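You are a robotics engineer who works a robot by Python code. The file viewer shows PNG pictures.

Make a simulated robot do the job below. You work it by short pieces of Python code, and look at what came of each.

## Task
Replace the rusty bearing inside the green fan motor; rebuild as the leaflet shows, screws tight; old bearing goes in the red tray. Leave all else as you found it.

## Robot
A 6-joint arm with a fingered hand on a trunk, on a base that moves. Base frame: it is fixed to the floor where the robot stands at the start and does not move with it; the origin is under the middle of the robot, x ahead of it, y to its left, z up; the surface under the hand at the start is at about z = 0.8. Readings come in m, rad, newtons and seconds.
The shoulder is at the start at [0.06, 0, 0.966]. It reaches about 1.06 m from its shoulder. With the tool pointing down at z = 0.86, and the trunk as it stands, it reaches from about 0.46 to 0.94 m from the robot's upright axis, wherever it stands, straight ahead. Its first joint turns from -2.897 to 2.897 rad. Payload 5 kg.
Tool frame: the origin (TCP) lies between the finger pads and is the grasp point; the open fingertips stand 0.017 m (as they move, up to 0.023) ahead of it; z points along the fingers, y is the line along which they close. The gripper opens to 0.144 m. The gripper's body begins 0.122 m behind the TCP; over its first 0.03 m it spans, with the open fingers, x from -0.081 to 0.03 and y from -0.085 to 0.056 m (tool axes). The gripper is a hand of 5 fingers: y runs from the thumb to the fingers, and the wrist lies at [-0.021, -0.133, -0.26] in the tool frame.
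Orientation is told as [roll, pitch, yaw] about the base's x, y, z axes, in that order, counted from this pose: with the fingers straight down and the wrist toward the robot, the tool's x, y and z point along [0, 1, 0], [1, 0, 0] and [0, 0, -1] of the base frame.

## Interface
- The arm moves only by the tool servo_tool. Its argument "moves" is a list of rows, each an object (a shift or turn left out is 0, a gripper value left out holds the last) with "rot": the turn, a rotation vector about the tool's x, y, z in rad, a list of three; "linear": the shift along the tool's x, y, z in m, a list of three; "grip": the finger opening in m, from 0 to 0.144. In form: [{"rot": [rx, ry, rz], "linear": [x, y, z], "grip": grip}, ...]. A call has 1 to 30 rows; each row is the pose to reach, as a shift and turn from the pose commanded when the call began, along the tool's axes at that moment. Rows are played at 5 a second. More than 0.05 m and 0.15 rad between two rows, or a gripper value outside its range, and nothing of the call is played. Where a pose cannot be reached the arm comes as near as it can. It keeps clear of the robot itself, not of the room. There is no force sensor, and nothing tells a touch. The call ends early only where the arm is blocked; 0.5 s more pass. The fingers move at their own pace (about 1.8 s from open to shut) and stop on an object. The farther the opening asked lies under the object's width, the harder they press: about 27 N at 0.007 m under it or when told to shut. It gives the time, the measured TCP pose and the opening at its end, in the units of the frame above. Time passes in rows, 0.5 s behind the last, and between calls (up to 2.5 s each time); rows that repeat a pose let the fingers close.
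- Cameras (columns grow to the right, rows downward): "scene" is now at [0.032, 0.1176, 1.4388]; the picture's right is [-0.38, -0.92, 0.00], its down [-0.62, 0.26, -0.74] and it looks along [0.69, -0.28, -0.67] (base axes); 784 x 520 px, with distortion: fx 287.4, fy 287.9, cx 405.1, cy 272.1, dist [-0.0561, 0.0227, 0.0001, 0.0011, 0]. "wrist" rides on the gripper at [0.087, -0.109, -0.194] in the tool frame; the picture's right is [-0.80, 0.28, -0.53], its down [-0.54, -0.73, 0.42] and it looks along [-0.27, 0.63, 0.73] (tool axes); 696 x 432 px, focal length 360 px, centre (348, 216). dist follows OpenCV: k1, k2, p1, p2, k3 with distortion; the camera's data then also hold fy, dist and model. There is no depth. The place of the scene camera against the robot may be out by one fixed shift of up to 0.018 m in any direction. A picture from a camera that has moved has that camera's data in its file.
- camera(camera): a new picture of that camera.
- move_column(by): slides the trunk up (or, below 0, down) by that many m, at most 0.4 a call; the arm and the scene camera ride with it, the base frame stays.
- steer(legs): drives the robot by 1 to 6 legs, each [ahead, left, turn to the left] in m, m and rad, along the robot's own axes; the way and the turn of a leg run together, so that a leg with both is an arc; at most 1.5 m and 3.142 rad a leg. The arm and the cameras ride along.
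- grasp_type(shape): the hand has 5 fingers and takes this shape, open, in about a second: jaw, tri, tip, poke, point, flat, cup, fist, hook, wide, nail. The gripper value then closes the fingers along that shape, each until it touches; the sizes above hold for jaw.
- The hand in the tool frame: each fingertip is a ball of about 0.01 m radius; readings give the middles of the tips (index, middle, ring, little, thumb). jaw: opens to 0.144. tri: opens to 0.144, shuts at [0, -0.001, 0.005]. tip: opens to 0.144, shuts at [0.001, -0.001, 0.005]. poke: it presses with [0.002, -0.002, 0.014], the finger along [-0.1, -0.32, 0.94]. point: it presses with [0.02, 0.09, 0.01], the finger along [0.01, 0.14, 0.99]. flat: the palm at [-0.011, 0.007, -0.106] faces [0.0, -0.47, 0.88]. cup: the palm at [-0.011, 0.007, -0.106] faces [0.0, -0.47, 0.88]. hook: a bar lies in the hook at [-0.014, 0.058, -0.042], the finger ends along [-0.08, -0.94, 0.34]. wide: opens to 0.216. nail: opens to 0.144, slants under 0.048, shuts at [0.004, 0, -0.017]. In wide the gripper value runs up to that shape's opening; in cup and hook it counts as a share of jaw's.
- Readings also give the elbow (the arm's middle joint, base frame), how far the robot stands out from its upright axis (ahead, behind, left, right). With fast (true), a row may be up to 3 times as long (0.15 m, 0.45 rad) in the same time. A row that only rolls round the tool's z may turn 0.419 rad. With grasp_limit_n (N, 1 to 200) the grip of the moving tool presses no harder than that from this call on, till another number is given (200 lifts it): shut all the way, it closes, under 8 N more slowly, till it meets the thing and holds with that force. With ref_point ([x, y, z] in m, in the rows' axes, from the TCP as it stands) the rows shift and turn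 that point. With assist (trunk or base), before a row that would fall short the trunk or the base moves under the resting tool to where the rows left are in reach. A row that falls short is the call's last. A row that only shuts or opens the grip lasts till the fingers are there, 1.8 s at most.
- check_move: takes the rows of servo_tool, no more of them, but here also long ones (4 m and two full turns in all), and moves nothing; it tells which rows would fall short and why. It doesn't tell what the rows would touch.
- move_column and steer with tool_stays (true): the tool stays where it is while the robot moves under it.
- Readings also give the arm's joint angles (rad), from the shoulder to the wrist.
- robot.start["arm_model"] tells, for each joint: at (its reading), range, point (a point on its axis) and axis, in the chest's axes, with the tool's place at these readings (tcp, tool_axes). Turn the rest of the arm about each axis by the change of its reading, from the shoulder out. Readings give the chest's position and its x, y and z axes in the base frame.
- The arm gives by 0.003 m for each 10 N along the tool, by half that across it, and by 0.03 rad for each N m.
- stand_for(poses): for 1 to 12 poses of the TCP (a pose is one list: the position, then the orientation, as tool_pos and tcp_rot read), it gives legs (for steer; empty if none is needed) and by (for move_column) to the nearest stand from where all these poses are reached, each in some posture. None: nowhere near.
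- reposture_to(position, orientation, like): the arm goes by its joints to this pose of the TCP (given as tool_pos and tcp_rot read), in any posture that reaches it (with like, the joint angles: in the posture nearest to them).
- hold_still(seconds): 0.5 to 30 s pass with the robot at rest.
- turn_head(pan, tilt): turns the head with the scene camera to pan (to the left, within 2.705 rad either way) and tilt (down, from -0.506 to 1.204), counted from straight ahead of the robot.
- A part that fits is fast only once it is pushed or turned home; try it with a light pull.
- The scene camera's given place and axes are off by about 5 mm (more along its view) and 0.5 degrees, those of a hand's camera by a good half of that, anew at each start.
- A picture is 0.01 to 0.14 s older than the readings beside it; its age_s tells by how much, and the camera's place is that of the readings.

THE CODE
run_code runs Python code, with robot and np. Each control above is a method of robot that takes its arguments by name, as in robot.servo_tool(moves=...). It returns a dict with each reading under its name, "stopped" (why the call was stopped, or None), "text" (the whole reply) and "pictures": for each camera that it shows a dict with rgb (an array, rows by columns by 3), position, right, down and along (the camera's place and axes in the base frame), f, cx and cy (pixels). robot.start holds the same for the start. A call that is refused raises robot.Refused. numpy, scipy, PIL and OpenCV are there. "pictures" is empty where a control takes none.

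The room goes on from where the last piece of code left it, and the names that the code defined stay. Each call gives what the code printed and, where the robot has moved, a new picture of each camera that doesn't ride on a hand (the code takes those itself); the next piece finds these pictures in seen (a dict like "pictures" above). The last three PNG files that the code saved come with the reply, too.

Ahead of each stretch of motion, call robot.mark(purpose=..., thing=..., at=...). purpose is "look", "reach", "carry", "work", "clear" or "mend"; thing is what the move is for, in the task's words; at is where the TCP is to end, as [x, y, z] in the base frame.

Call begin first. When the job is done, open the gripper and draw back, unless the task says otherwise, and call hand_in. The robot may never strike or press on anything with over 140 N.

Request:
begin()

```text
The code runs in /workdir/runs/start0.
t: 0.0
tool_pos: [0.4043, -0.2094, 0.9542]
tcp_rot: [0.0, 0.002, 0.0]
gripper_width: 0.1433
shape: jaw
fingertips: [[0.0091, 0.0809, 0.0054], [-0.0166, 0.0828, 0.006], [-0.0393, 0.0834, -0.0003], [-0.0609, 0.0797, -0.0263], [0.0003, -0.0838, 0.003]]
joint angles: [0.827, -0.361, 0.0, 2.262, 0.346, 1.018, -1.415]
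elbow: [0.0007, 0.0651, 1.3106]
trunk travel left (down, up): [-0.375, 0.215]
robot x, y, heading: [-0.0013, -0.0003, -0.002]
stands out: [0.513, 0.319, 0.319, 0.319]
chest position: [-0.0008, 0.0009, 0.9656]
chest axes: [[1.0, 0.0, -0.0001], [0.0, 1.0, 0.0], [0.0001, 0.0, 1.0]]
head pan, tilt: [-0.394, 0.735]
at 0 s; pictures: scene
```

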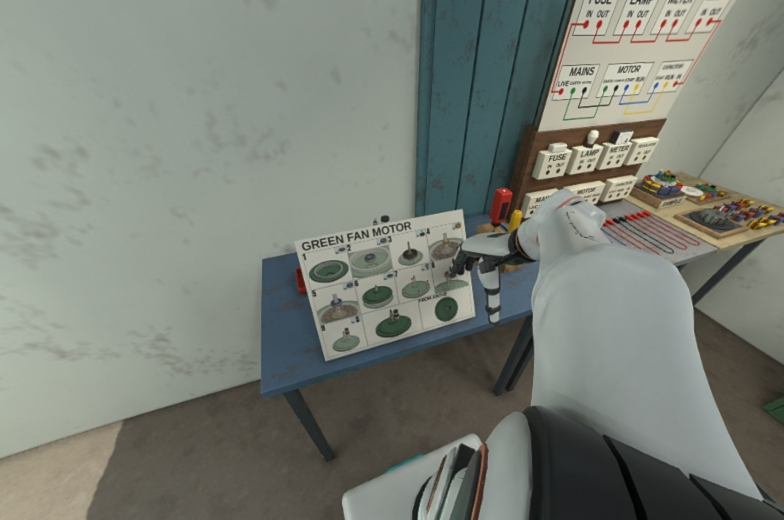

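```python
import numpy as np, json
from PIL import Image
s=robot.start
for k,v in s.items():
    if k not in('pictures','text'): print(k,v)
p=robot.camera(camera='scene')
print(p.keys())
pic=p['pictures']['scene']
print({k:v for k,v in pic.items() if k!='rgb'})
im=Image.fromarray(pic['rgb']); im.crop((270,170,560,380)).resize((1450,1050),Image.LANCZOS).save('a.png')
w=robot.camera(camera='wrist')['pictures']['wrist']
print({k:v for k,v in w.items() if k!='rgb'})
Image.fromarray(w['rgb']).resize((1392,864),Image.LANCZOS).save('b.png')
```

```text
stopped None
t 0.0
tool_pos [0.4043, -0.2094, 0.9542]
tcp_rot [0.0, 0.002, 0.0]
gripper_width 0.1433
shape jaw
fingertips [[0.0091, 0.0809, 0.0054], [-0.0166, 0.0828, 0.006], [-0.0393, 0.0834, -0.0003], [-0.0609, 0.0797, -0.0263], [0.0003, -0.0838, 0.003]]
joint angles [0.827, -0.361, 0.0, 2.262, 0.346, 1.018, -1.415]
elbow [0.0007, 0.0651, 1.3106]
trunk travel left (down, up) [-0.375, 0.215]
robot x, y, heading [-0.0013, -0.0003, -0.002]
stands out [0.513, 0.319, 0.319, 0.319]
chest position [-0.0008, 0.0009, 0.9656]
chest axes [[1.0, 0.0, -0.0001], [0.0, 1.0, 0.0], [0.0001, 0.0, 1.0]]
head pan, tilt [-0.394, 0.735]
arm_model {'at': [0.82729, -0.36128, 0.0, 2.26212, 0.3454, 1.01753, -1.41616], 'range': [[-2.86234, 2.86234], [-1.46608, 2.05949], [0.0, 0.0], [0.03491, 2.56563], [-2.86234, 2.86234], [-2.86234, 2.86234], [-3.00197, 3.00197]], 'point': [[0.0599, 0.0, -0.1714], [0.0599, 0.0, 0.0002], [0.0345, 0.0276, 0.0995], [0.0, 0.0651, 0.345], [0.0927, -0.0357, 0.3395], [0.2713, -0.23, 0.2491], [0.3135, -0.23, 0.1932]], 'axis': [[0.0001, 0.0, -1.0], [0.7361, 0.6769, 0.0001], [0.0, 0.0, 0.0], [0.7361, 0.6769, 0.0001], [0.6404, -0.6964, -0.3239], [0.9843, 0.1333, 0.1155], [0.6018, -0.0001, -0.7986]], 'slides': [False, False, False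, False, False, False, False], 'tcp': [0.4047, -0.2087, -0.0111], 'tool_axes': [[0.0001, 1.0, 0.0], [1.0, -0.0001, 0.0], [0.0, 0.0, -1.0]]}
dict_keys(['stopped', 'text', 'taken', 'pictures'])
{'position': array([0.032 , 0.1176, 1.4388]), 'right': array([-3.840e-01, -9.233e-01,  1.000e-04]), 'down': array([-0.6191,  0.2575, -0.7419]), 'along': array([ 0.685 , -0.285 , -0.6705]), 'f': 287.4, 'cx': 405.1, 'cy': 272.1, 'fy': 287.9, 'dist': array([-0.0561,  0.0227,  0.0001,  0.0011,  0.    ]), 'model': 'radial', 'age_s': 0.107}
{'position': array([ 0.2942, -0.1223,  1.1473]), 'right': array([ 0.2842, -0.7965,  0.5337]), 'down': array([-0.7259, -0.5424, -0.4229]), 'along': array([ 0.6264, -0.2672, -0.7323]), 'f': 360.4, 'cx': 348.0, 'cy': 216.0, 'age_s': 0.109}
at 0 s; pictures: a.png, b.png
```

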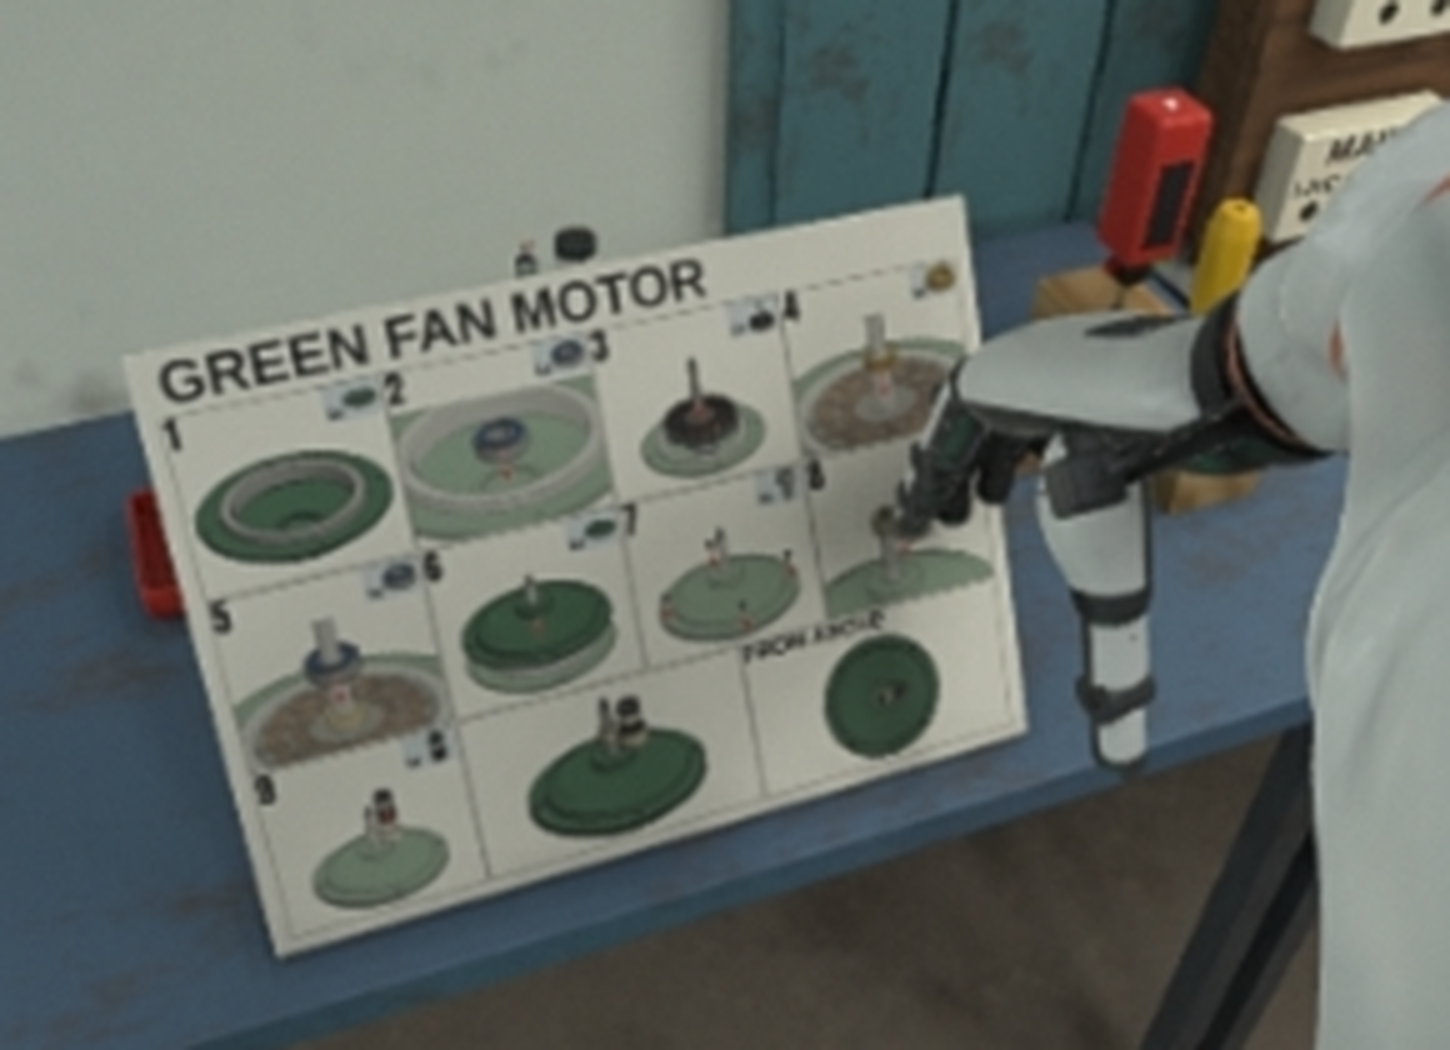

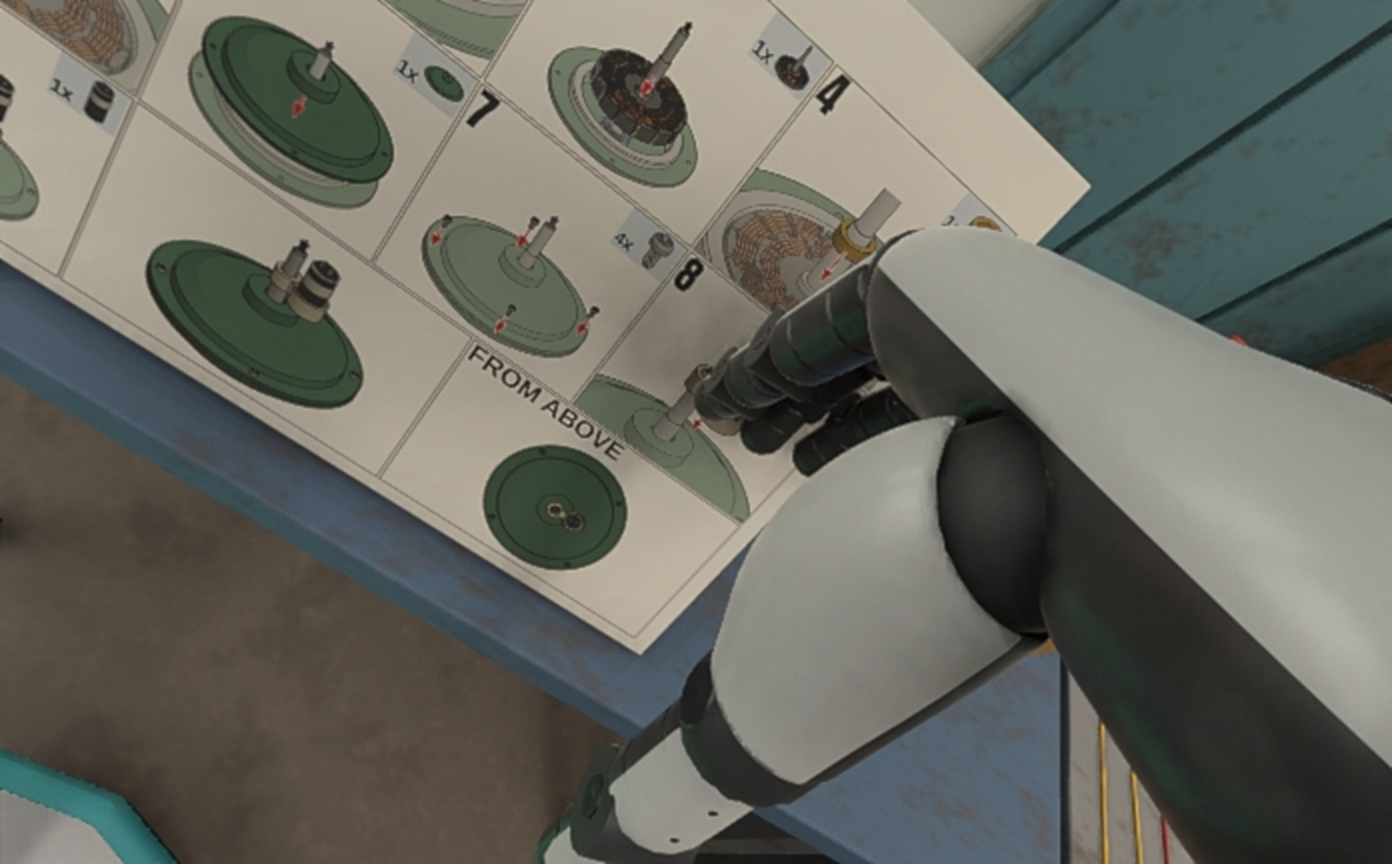

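```python
import cv2
from scipy.spatial.transform import Rotation as Rot
np.set_printoptions(precision=4,suppress=True,linewidth=150)
def K(p): return np.array([[p['f'],0,p['cx']],[0,p.get('fy',p['f']),p['cy']],[0,0,1.]])
def Rc(p):
    M=np.array([p['right'],p['down'],p['along']],float).T
    U,_,Vt=np.linalg.svd(M); return U@Vt
def ray(p,u,v):
    d=np.array(p.get('dist',np.zeros(5)),float)
    xy=cv2.undistortPointsIter(np.array([[[u,v]]],float),K(p),d,None,None,(3,100,1e-9))[0,0]
    r=Rc(p)@np.array([xy[0],xy[1],1]); return r/np.linalg.norm(r)
def onz(p,u,v,z):
    r=ray(p,u,v); o=np.array(p['position']); return o+r*(z-o[2])/r[2]
def proj(p,X):
    X=np.atleast_2d(np.array(X,float)); c=(X-np.array(p['position']))@Rc(p)
    uv,_=cv2.projectPoints(c,np.zeros(3),np.zeros(3),K(p),np.array(p.get('dist',np.zeros(5)),float)); return uv[:,0].squeeze()
def tri(obs):
    A=np.zeros((3,3));b=np.zeros(3)
    for p,u,v in obs:
        r=ray(p,u,v);M=np.eye(3)-np.outer(r,r);A+=M;b+=M@np.array(p['position'])
    X=np.linalg.solve(A,b)
    return X,[np.round(proj(p,X)-[u,v],1).tolist() for p,u,v in obs]
def crop(p,box,sc,name,grid=0):
    from PIL import ImageDraw
    rgb=p['rgb'] if isinstance(p,dict) else p
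    im=Image.fromarray(rgb).crop(box); im=im.resize((int(im.width*sc),int(im.height*sc)),Image.BICUBIC)
    if grid:
        d=ImageDraw.Draw(im)
        for x in range((box[0]//grid+1)*grid,box[2],grid):
            X=(x+.5-box[0])*sc; d.line([(X,0),(X,8)],fill=(255,255,0)); d.text((X+2,8),str(x),fill=(255,255,0))
        for y in range((box[1]//grid+1)*grid,box[3],grid):
            Y=(y+.5-box[1])*sc; d.line([(0,Y),(8,Y)],fill=(255,255,0)); d.text((10,Y-4),str(y),fill=(255,255,0))
    if name: im.save(name)
    return im
S0=pic;W0=w
for n,(u,v) in dict(bl=(262,259),fl=(262,394),fr=(530,310),lbl=(325.5,360.5),lbr=(475,316),tray=(300,285),wood=(510,268)).items(): print(n,onz(S0,u,v,.8))
print(tri([(S0,475,316),(W0,320,327)]))
print(tri([(S0,462.5,209),(W0,545,93)]))
print(tri([(S0,447.3,309),(W0,277.5,255)]))
```

```text
bl [0.9432 0.288  0.8   ]
fl [0.4267 0.3088 0.8   ]
fr [ 0.3927 -0.4271  0.8   ]
lbl [0.458  0.1554 0.8   ]
lbr [ 0.4365 -0.2661  0.8   ]
tray [0.7567 0.1786 0.8   ]
wood [ 0.5672 -0.4901  0.8   ]
(array([ 0.4432, -0.2702,  0.7911]), [[-0.6, -0.1], [0.6, 1.4]])
(array([ 0.578 , -0.2668,  1.0663]), [[-0.7, 0.3], [2.4, 1.0]])
(array([ 0.4584, -0.1809,  0.8481]), [[-0.7, -0.7], [-0.4, 2.8]])
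at 0 s; pictures: none, as the robot has not moved
```

```python
robot.mark(purpose='look',thing='green fan motor behind the leaflet',at=[0.404,-0.209,1.164])
r=robot.move_column(by=0.21); print(r['text'])
r=robot.turn_head(pan=0.15,tilt=0.8)
S1=robot.camera(camera='scene')['pictures']['scene']
W1=robot.camera(camera='wrist')['pictures']['wrist']
crop(W1,(0,0,696,432),2,'b.png')
crop(S1,(330,170,630,400),4.5,'a.png',20)
```

```text
t: 3.1
tool_pos: [0.4047, -0.208, 1.1629]
tcp_rot: [0.0, 0.002, 0.0]
gripper_width: 0.1433
shape: jaw
fingertips: [[0.0091, 0.0809, 0.0054], [-0.0166, 0.0828, 0.006], [-0.0393, 0.0834, -0.0003], [-0.0609, 0.0797, -0.0263], [0.0003, -0.0838, 0.003]]
joint angles: [0.827, -0.363, 0.0, 2.258, 0.34, 1.025, -1.414]
elbow: [-0.0012, 0.0665, 1.5163]
trunk travel left (down, up): [-0.585, 0.005]
robot x, y, heading: [-0.0013, -0.0003, -0.002]
stands out: [0.512, 0.319, 0.319, 0.319]
chest position: [0.0005, 0.0003, 1.1721]
chest axes: [[1.0, 0.0, -0.0001], [0.0, 1.0, 0.0], [0.0001, 0.0, 1.0]]
head pan, tilt: [-0.394, 0.735]
at 4 s; pictures: scene, b.png, a.png
```

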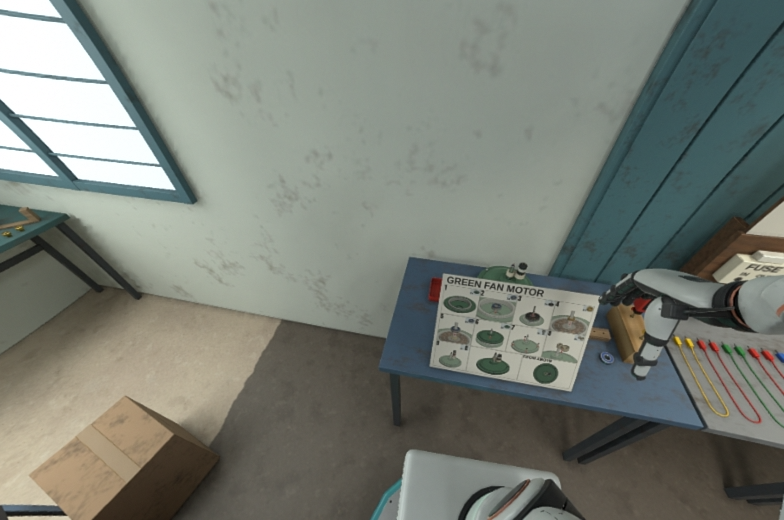

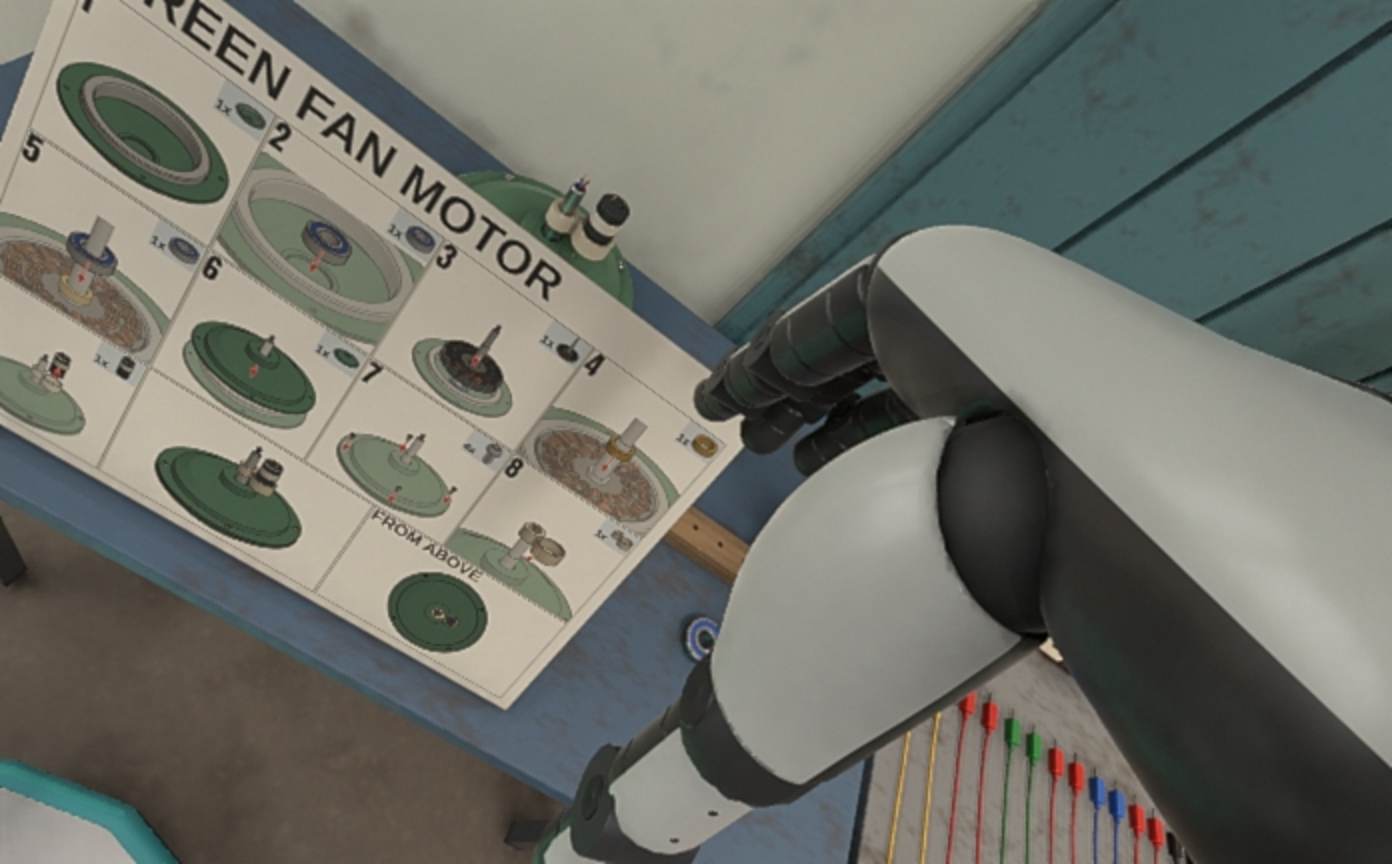

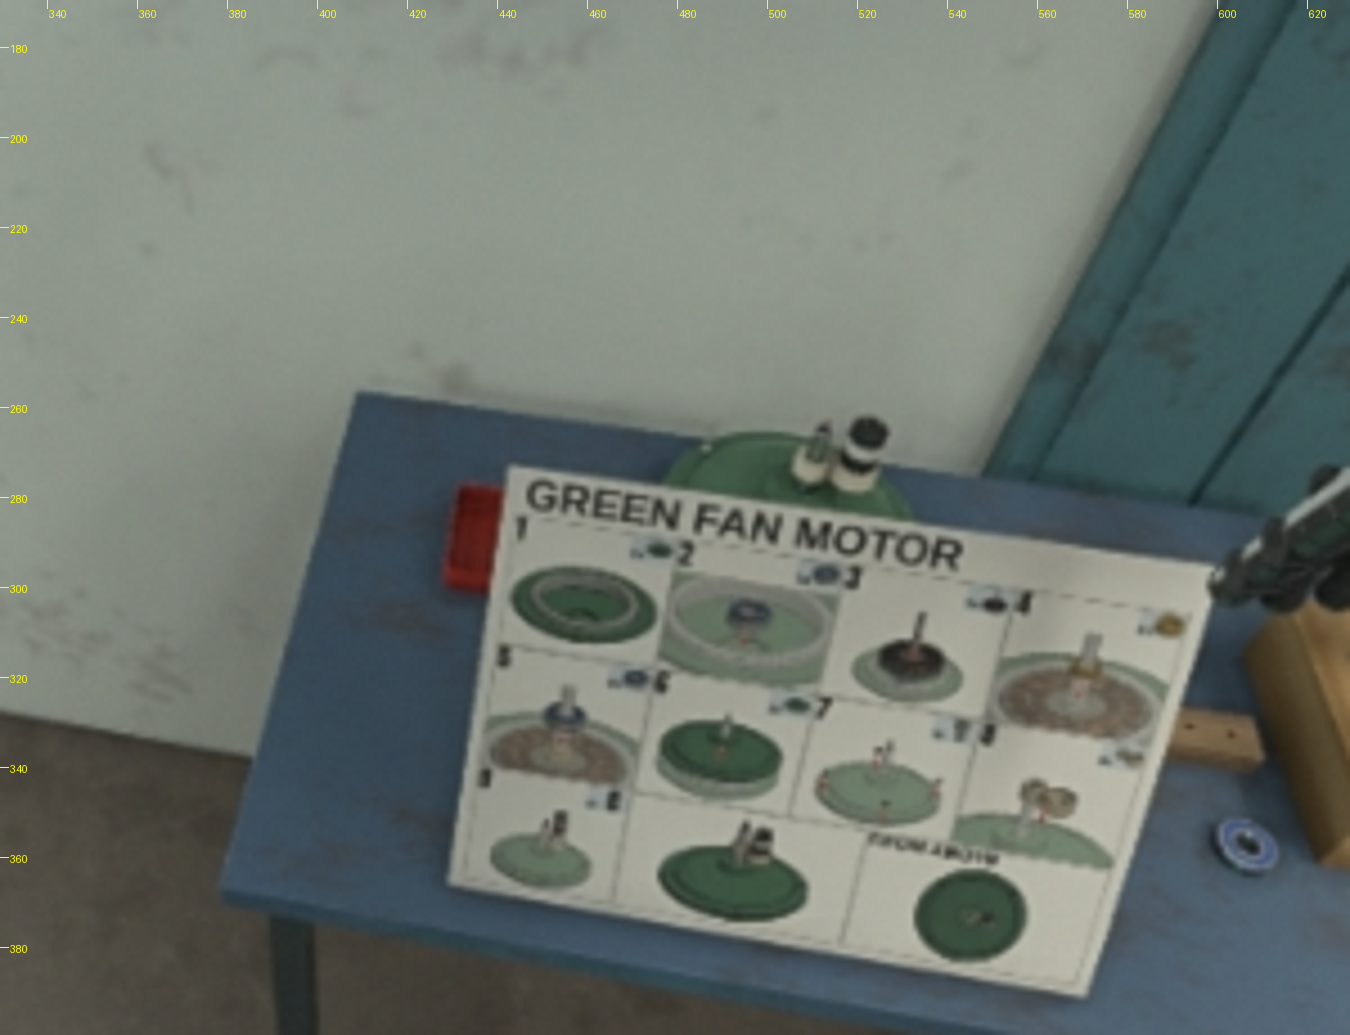

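```python
print({k:v for k,v in S1.items() if k!='rgb'})
for n,(u,v) in dict(bl=(409,257),fl=(378.5,367),fr=(703,430),lbl=(429,366),lbr=(571,391),tray=(429,300),bearing=(606.5,357),strip=(605,338)).items(): print(n,onz(S1,u,v,.8))
for n,(u,v) in dict(box1=(220,457),box2=(176,515),wall=(280,320),wall2=(385,338),leg=(137,297),tleg=(397,425),tleg2=(568,460)).items(): print(n,onz(S1,u,v,0))
print('leaf TL',tri([(S0,295,241),(S1,442.5,273)]))
print('leaf TR',tri([(S0,462.5,209),(S1,599.5,295.5),(W0,545,93)]))
print('leaf BL',tri([(S0,325.5,360.5),(S1,429,366)]))
print('leaf BR',tri([(S0,475,316),(S1,571,391),(W0,320,327),(W1,253,354)]))
print('cap top',tri([(S0,385,218),(S1,522.5,265),(W1,307,104)]))
print('shaft top',tri([(S0,375,221),(S1,512,266.5),(W1,290,94)]))
# rectify leaflet on its plane
TL=tri([(S0,295,241),(S1,442.5,273)])[0];TR=tri([(S0,462.5,209),(S1,599.5,295.5),(W0,545,93)])[0];BL=tri([(S0,325.5,360.5),(S1,429,366)])[0]
def rect(p,O,ex,ey,W,H):
    g=np.stack(np.meshgrid(np.linspace(0,1,W),np.linspace(0,1,H)),-1).reshape(-1,2)
    uv=proj(p,O+g[:,:1]*ex+g[:,1:]*ey).reshape(H,W,2).astype(np.float32)
    return cv2.remap(p['rgb'],uv[...,0],uv[...,1],cv2.INTER_CUBIC)
Image.fromarray(rect(W1,TL,TR-TL,BL-TL,1400,1000)).save('a.png')
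Image.fromarray(rect(W0,TL,TR-TL,BL-TL,1400,1000)).save('b.png')
crop(W1,(220,70,340,170),9,'c.png',10)
```

```text
{'position': array([0.0347, 0.1701, 1.6395]), 'right': array([ 0.1496, -0.9887,  0.    ]), 'down': array([-0.7097, -0.1074, -0.6963]), 'along': array([ 0.6885,  0.1041, -0.7178]), 'f': 287.4, 'cx': 405.1, 'cy': 272.1, 'fy': 287.9, 'dist': array([-0.0561,  0.0227,  0.0001,  0.0011,  0.    ]), 'model': 'radial', 'age_s': 0.091}
bl [0.9315 0.2888 0.8   ]
fl [0.4232 0.3123 0.8   ]
fr [ 0.372  -0.5946  0.8   ]
lbl [0.45  0.158 0.8  ]
lbr [ 0.4306 -0.2648  0.8   ]
tray [0.7104 0.1823 0.8   ]
bearing [ 0.5606 -0.4066  0.8   ]
strip [ 0.6339 -0.4247  0.8   ]
box1 [0.1976 1.132  0.    ]
box2 [-0.0344  1.1944  0.    ]
wall [1.0222 1.195  0.    ]
wall2 [ 0.9967  0.4483 -0.    ]
leg [1.0439 2.3794 0.    ]
tleg [0.4874 0.2824 0.    ]
tleg2 [ 0.4479 -0.5824  0.    ]
leaf TL (array([0.5938, 0.1478, 1.0702]), [[-1.1, 0.6], [1.0, -0.2]])
leaf TR (array([ 0.5761, -0.265 ,  1.0669]), [[-0.9, 0.6], [0.7, -0.0], [1.8, 0.2]])
leaf BL (array([0.4363, 0.156 , 0.8304]), [[-0.9, 0.8], [0.9, -0.3]])
leaf BR (array([ 0.4425, -0.2709,  0.7886]), [[-0.4, 0.5], [-0.5, -2.1], [-0.3, 2.6], [-0.1, 2.0]])
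cap top (array([ 0.7932, -0.1277,  0.9514]), [[-0.5, 0.0], [0.7, -0.8], [-1.3, 1.4]])
shaft top (array([ 0.7898, -0.0941,  0.9476]), [[-0.0, 0.8], [1.2, -1.8], [-2.7, 1.4]])
at 4 s; pictures: a.png, b.png, c.png
```

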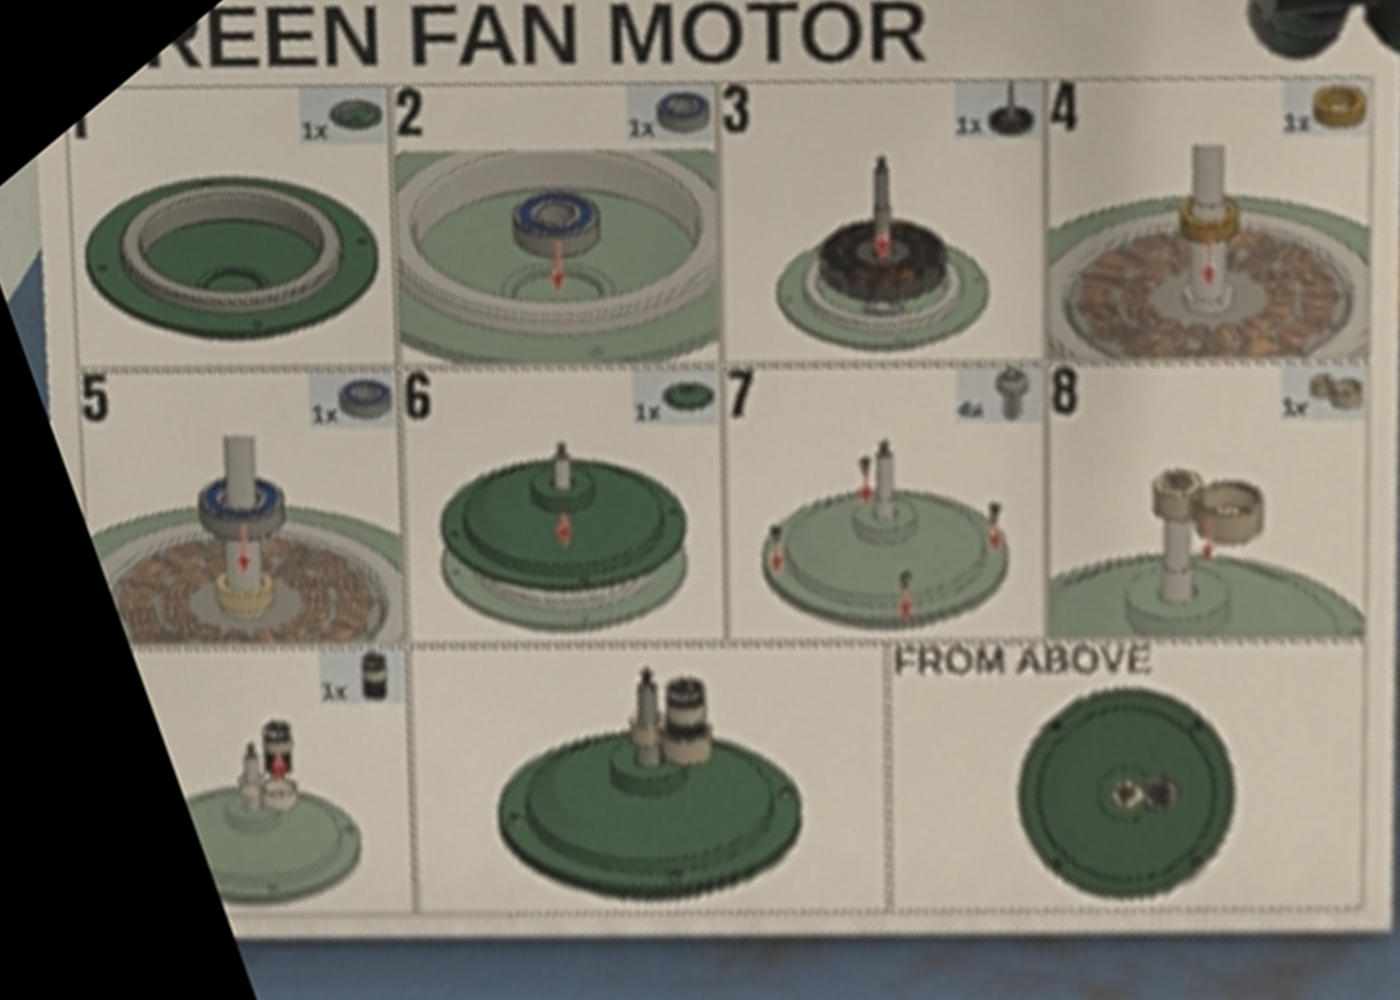

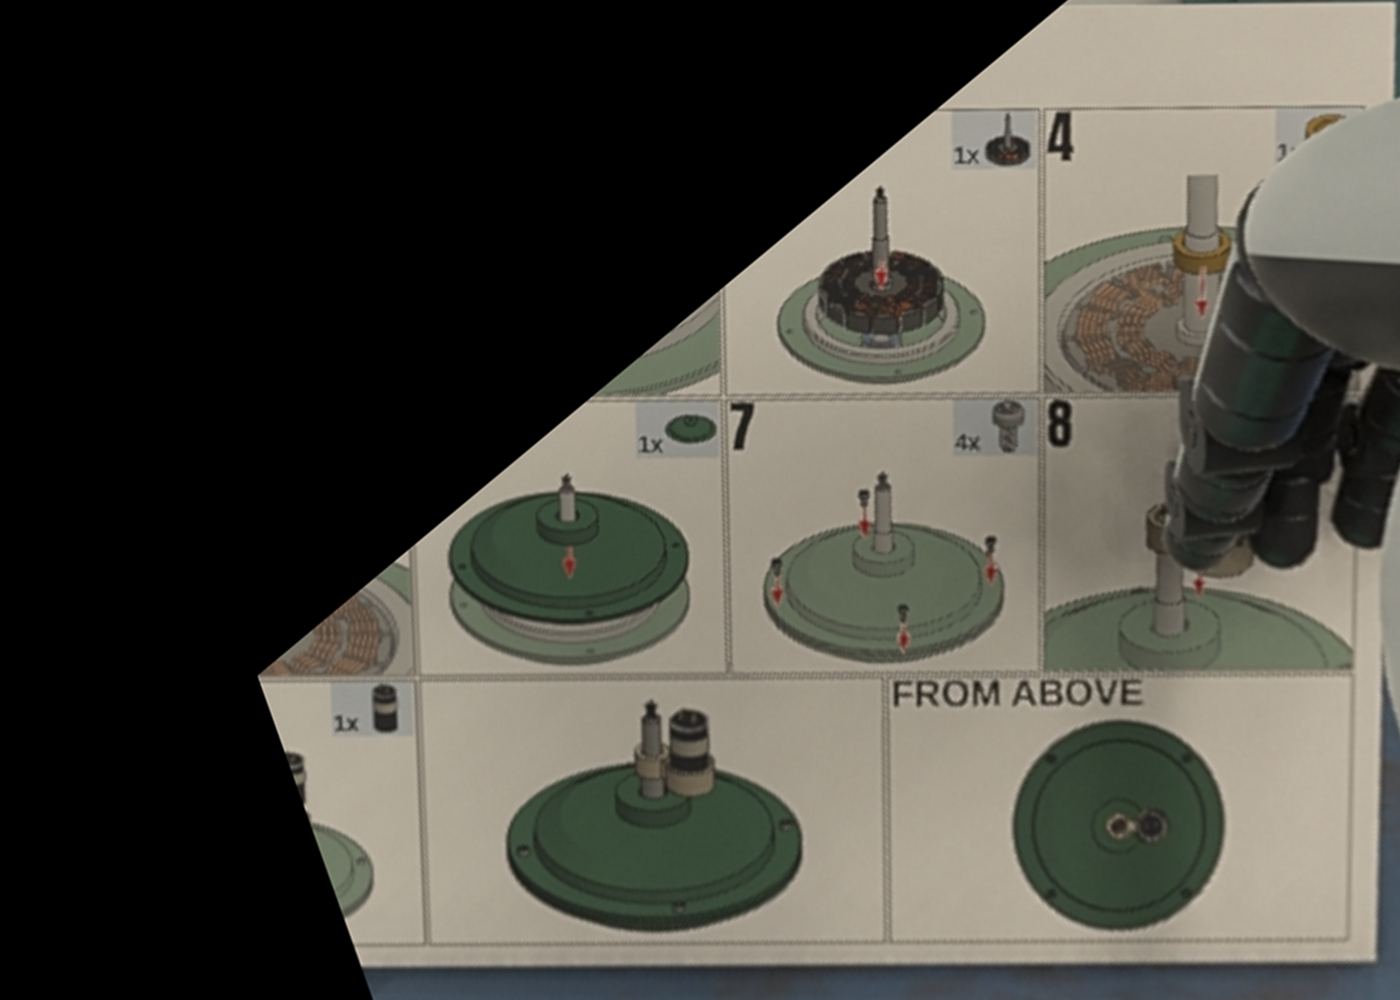

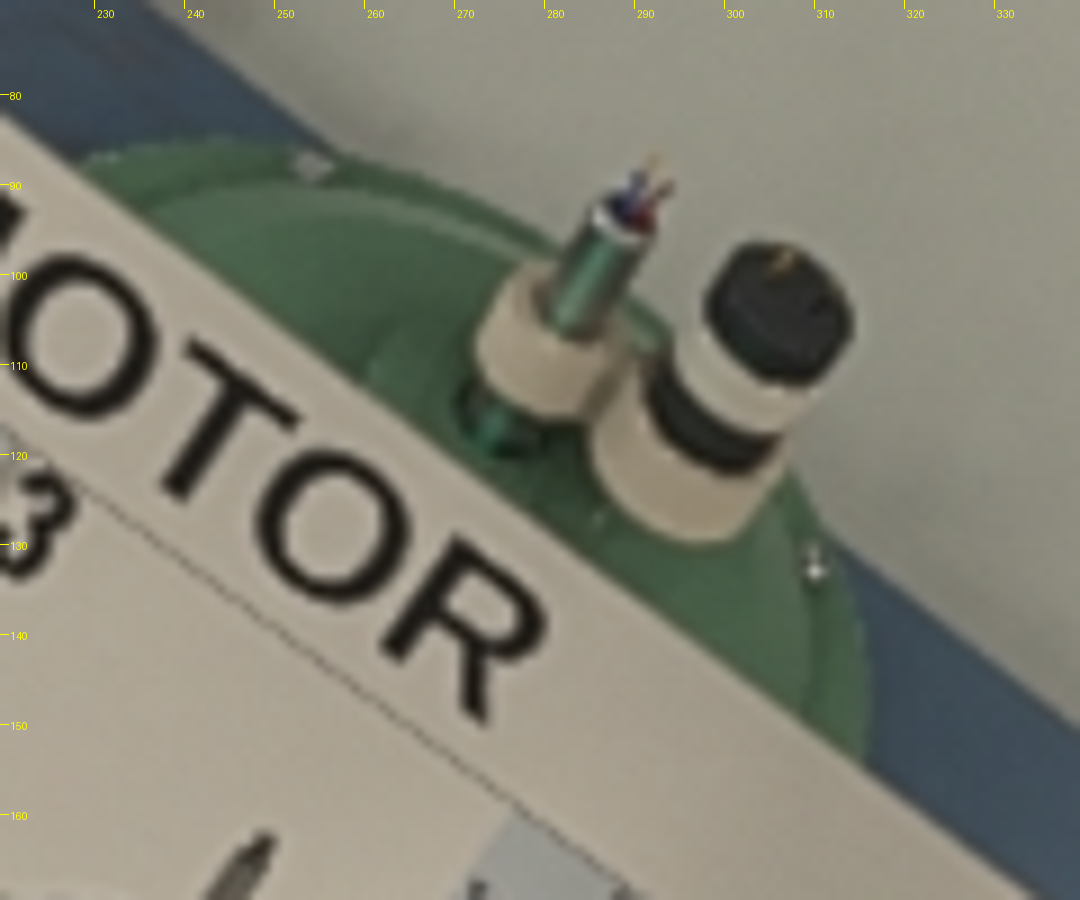

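```python
print('box L',tri([(S0,343,494),(S1,408,450)]))
print('box R',tri([(S0,478,433),(S1,558,473)]))
for z in (.3,.5,.7,.9,1.0):
    print(z,onz(S0,343,494,z),onz(S0,478,433,z),onz(S1,408,450,z+.207),onz(S1,558,473,z+.207),onz(S1,408,450,z),onz(S1,558,473,z))
crop(S0,(460,170,560,290),9,'a.png',10)
crop(S1,(570,260,720,440),6,'b.png',10)
crop(S1,(340,400,640,520),4,'c.png',20)
```

```text
box L (array([0.2305, 0.1962, 0.6249]), [[-0.9, -8.9], [-1.6, 6.2]])
box R (array([-0.0236,  0.2423,  1.8056]), [[9.7, 20.3], [-4.7, -49.0]])
0.3 [0.2851 0.2308 0.3   ] [ 0.2756 -0.2749  0.3   ] [0.2729 0.1964 0.507 ] [ 0.2766 -0.3078  0.507 ] [0.3164 0.2012 0.3   ] [ 0.3208 -0.3951  0.3   ]
0.5 [0.2407 0.2109 0.5   ] [ 0.2329 -0.2059  0.5   ] [0.2308 0.1917 0.707 ] [ 0.2339 -0.2234  0.707 ] [0.2744 0.1965 0.5   ] [ 0.2781 -0.3107  0.5   ]
0.7 [0.1962 0.191  0.7   ] [ 0.1901 -0.137   0.7   ] [0.1888 0.1871 0.907 ] [ 0.1911 -0.139   0.907 ] [0.2323 0.1919 0.7   ] [ 0.2353 -0.2263  0.7   ]
0.9 [0.1518 0.1711 0.9   ] [ 0.1473 -0.0681  0.9   ] [0.1467 0.1824 1.107 ] [ 0.1484 -0.0546  1.107 ] [0.1902 0.1872 0.9   ] [ 0.1926 -0.1419  0.9   ]
1.0 [0.1295 0.1612 1.    ] [ 0.1259 -0.0336  1.    ] [0.1257 0.1801 1.207 ] [ 0.1271 -0.0124  1.207 ] [0.1692 0.1849 1.    ] [ 0.1713 -0.0997  1.    ]
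at 4 s; pictures: a.png, b.png, c.png
```

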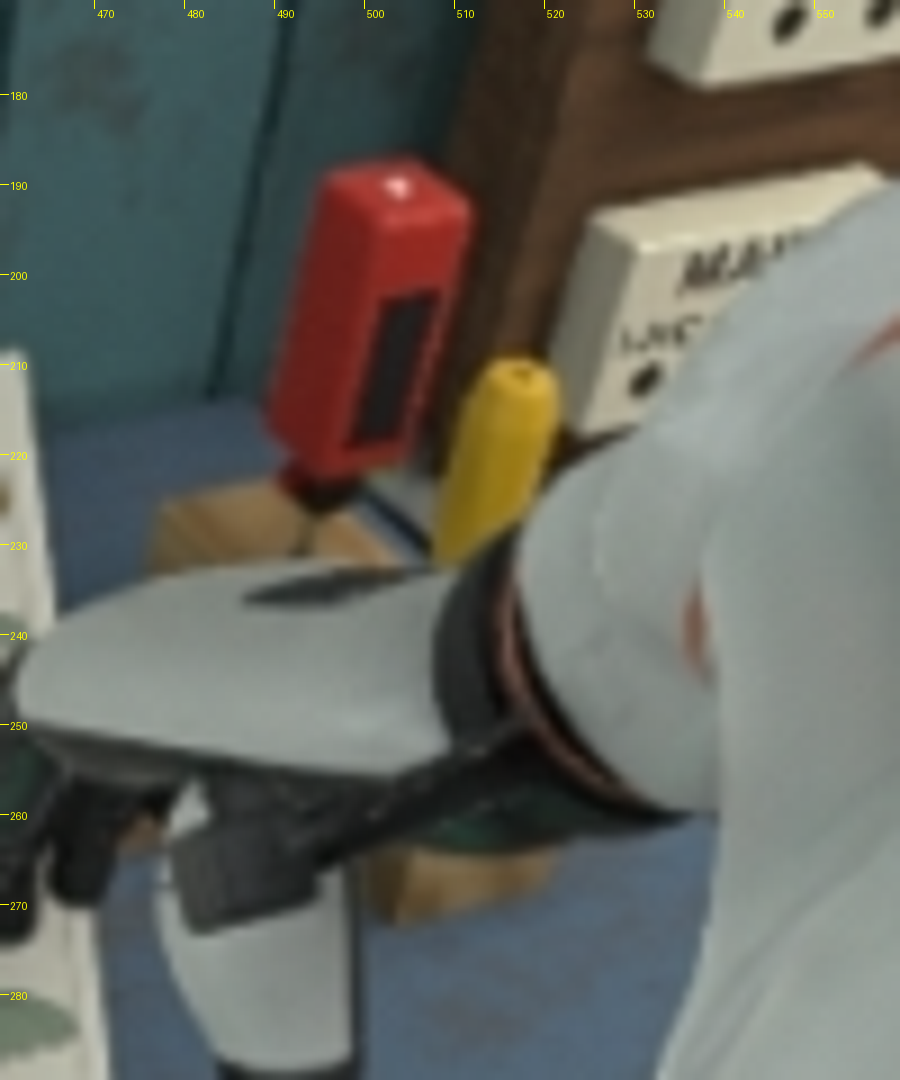

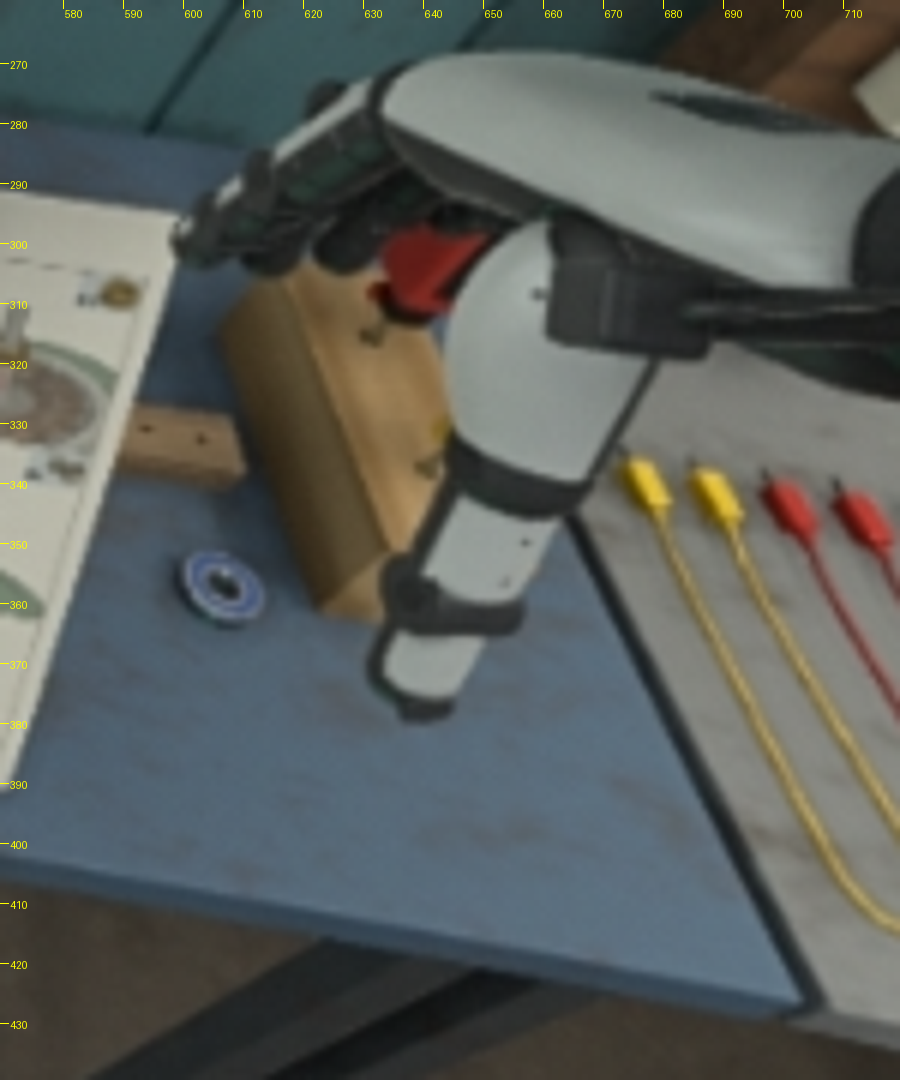

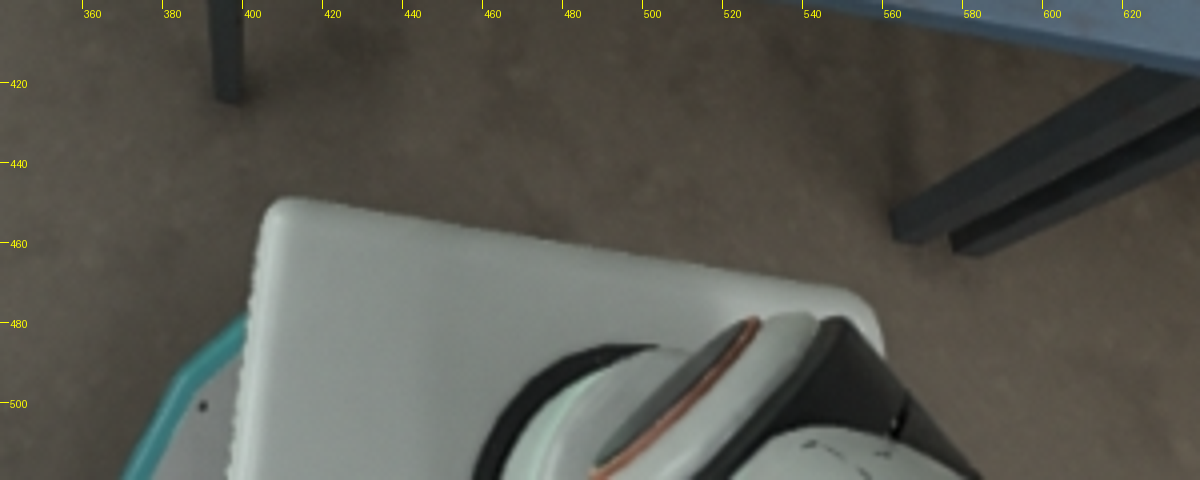

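```python
robot.mark(purpose='reach',thing='green fan motor',at=[0.525,-0.408,1.163])
r=robot.steer(legs=[[0.12,-0.2,0.0]]); print(r['text'])
r=robot.turn_head(pan=-0.25,tilt=0.9)
def cam(n='wrist'): return robot.camera(camera=n)['pictures'][n]
S2=cam('scene');W2=cam()
crop(W2,(0,0,696,432),2,'b.png',50)
crop(S2,(270,130,600,400),4,'a.png',20)
print(W2['position'],S2['position'])
```

```text
t: 6.3
tool_pos: [0.5271, -0.4087, 1.1634]
tcp_rot: [0.0, 0.002, -0.001]
gripper_width: 0.1433
shape: jaw
fingertips: [[0.0091, 0.0809, 0.0054], [-0.0166, 0.0828, 0.006], [-0.0393, 0.0834, -0.0003], [-0.0609, 0.0797, -0.0263], [0.0003, -0.0838, 0.003]]
joint angles: [0.827, -0.363, 0.0, 2.257, 0.339, 1.026, -1.414]
elbow: [0.1203, -0.1346, 1.5188]
trunk travel left (down, up): [-0.582, 0.008]
robot x, y, heading: [0.1211, -0.1989, -0.003]
stands out: [0.512, 0.319, 0.319, 0.319]
chest position: [0.1222, -0.2, 1.1726]
chest axes: [[1.0, -0.0016, 0.0002], [0.0016, 1.0, -0.0004], [-0.0002, 0.0004, 1.0]]
head pan, tilt: [0.15, 0.801]
[ 0.416  -0.3231  1.3567] [ 0.1488 -0.0664  1.6303]
at 8 s; pictures: scene, b.png, a.png
```

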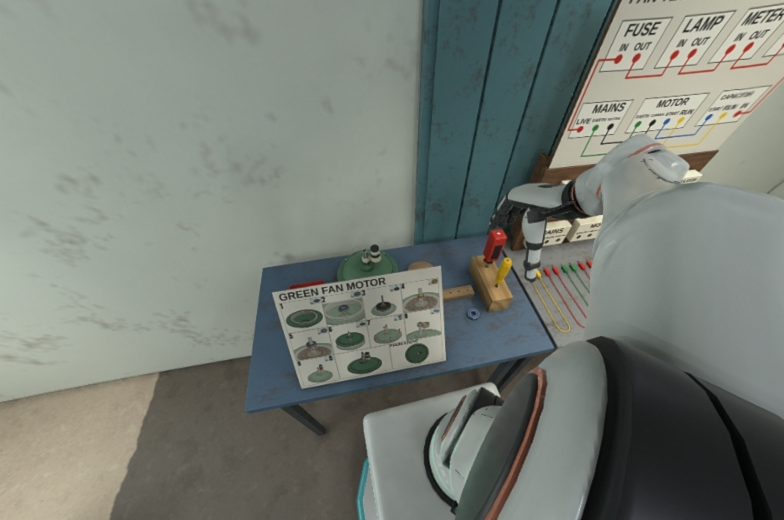

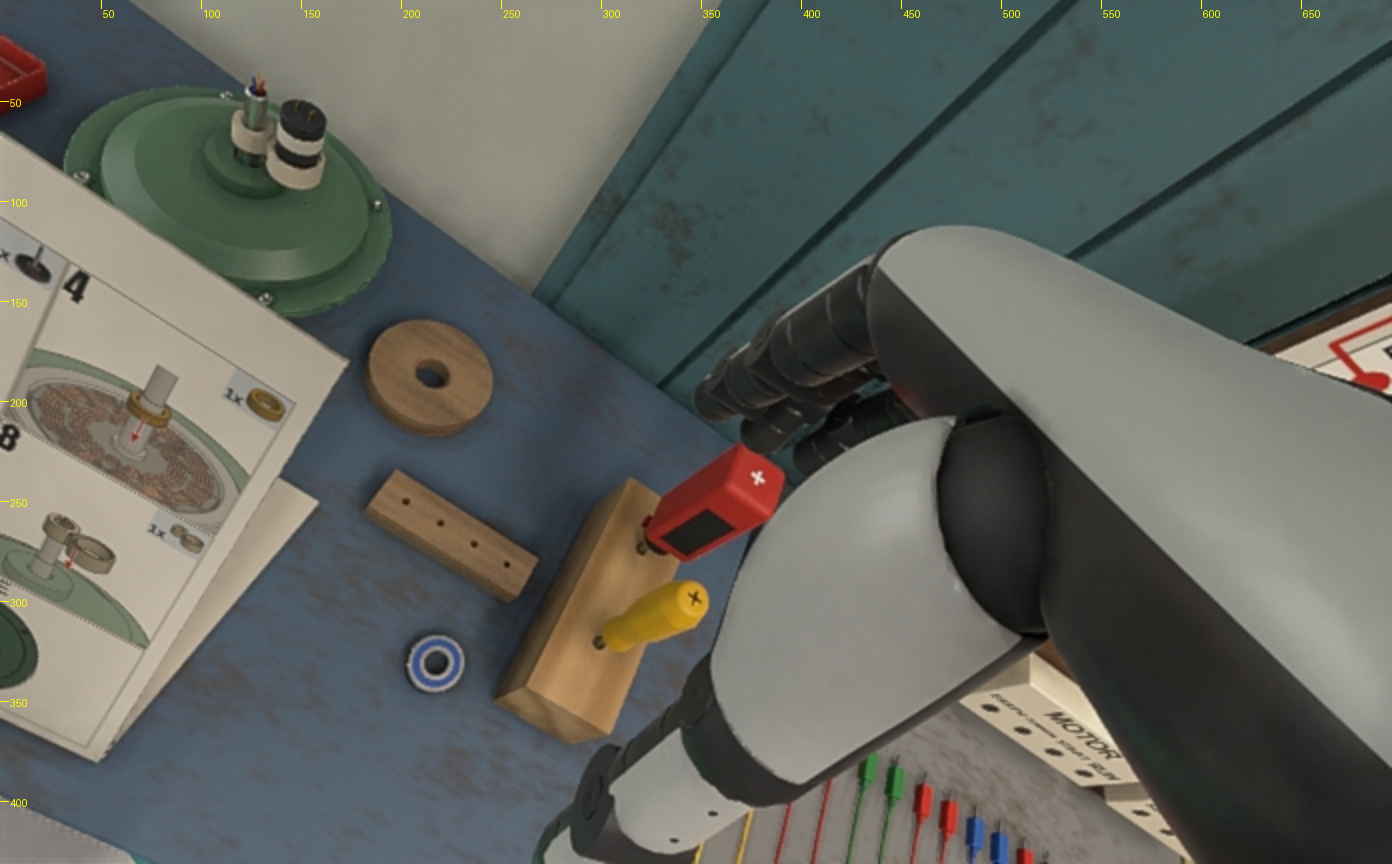

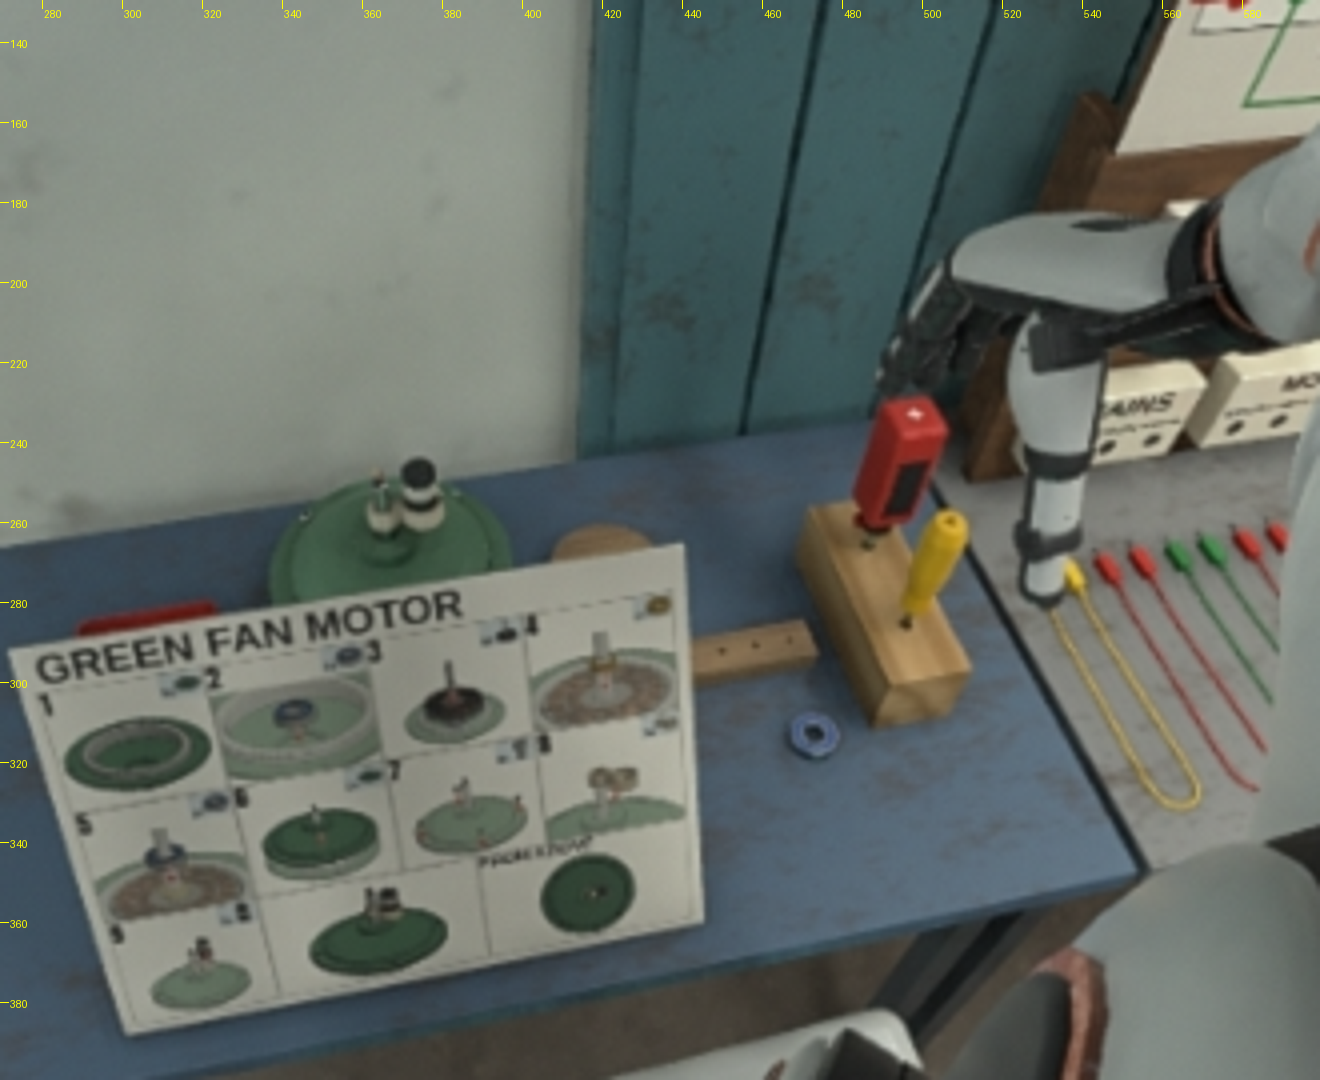

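```python
crop(W2,(20,25,210,170),7,'a.png',10)
crop(W2,(290,205,410,345),8,'b.png',10)
crop(W2,(160,150,330,380),5,'c.png',10)
```

```text
at 8 s; pictures: a.png, b.png, c.png
```

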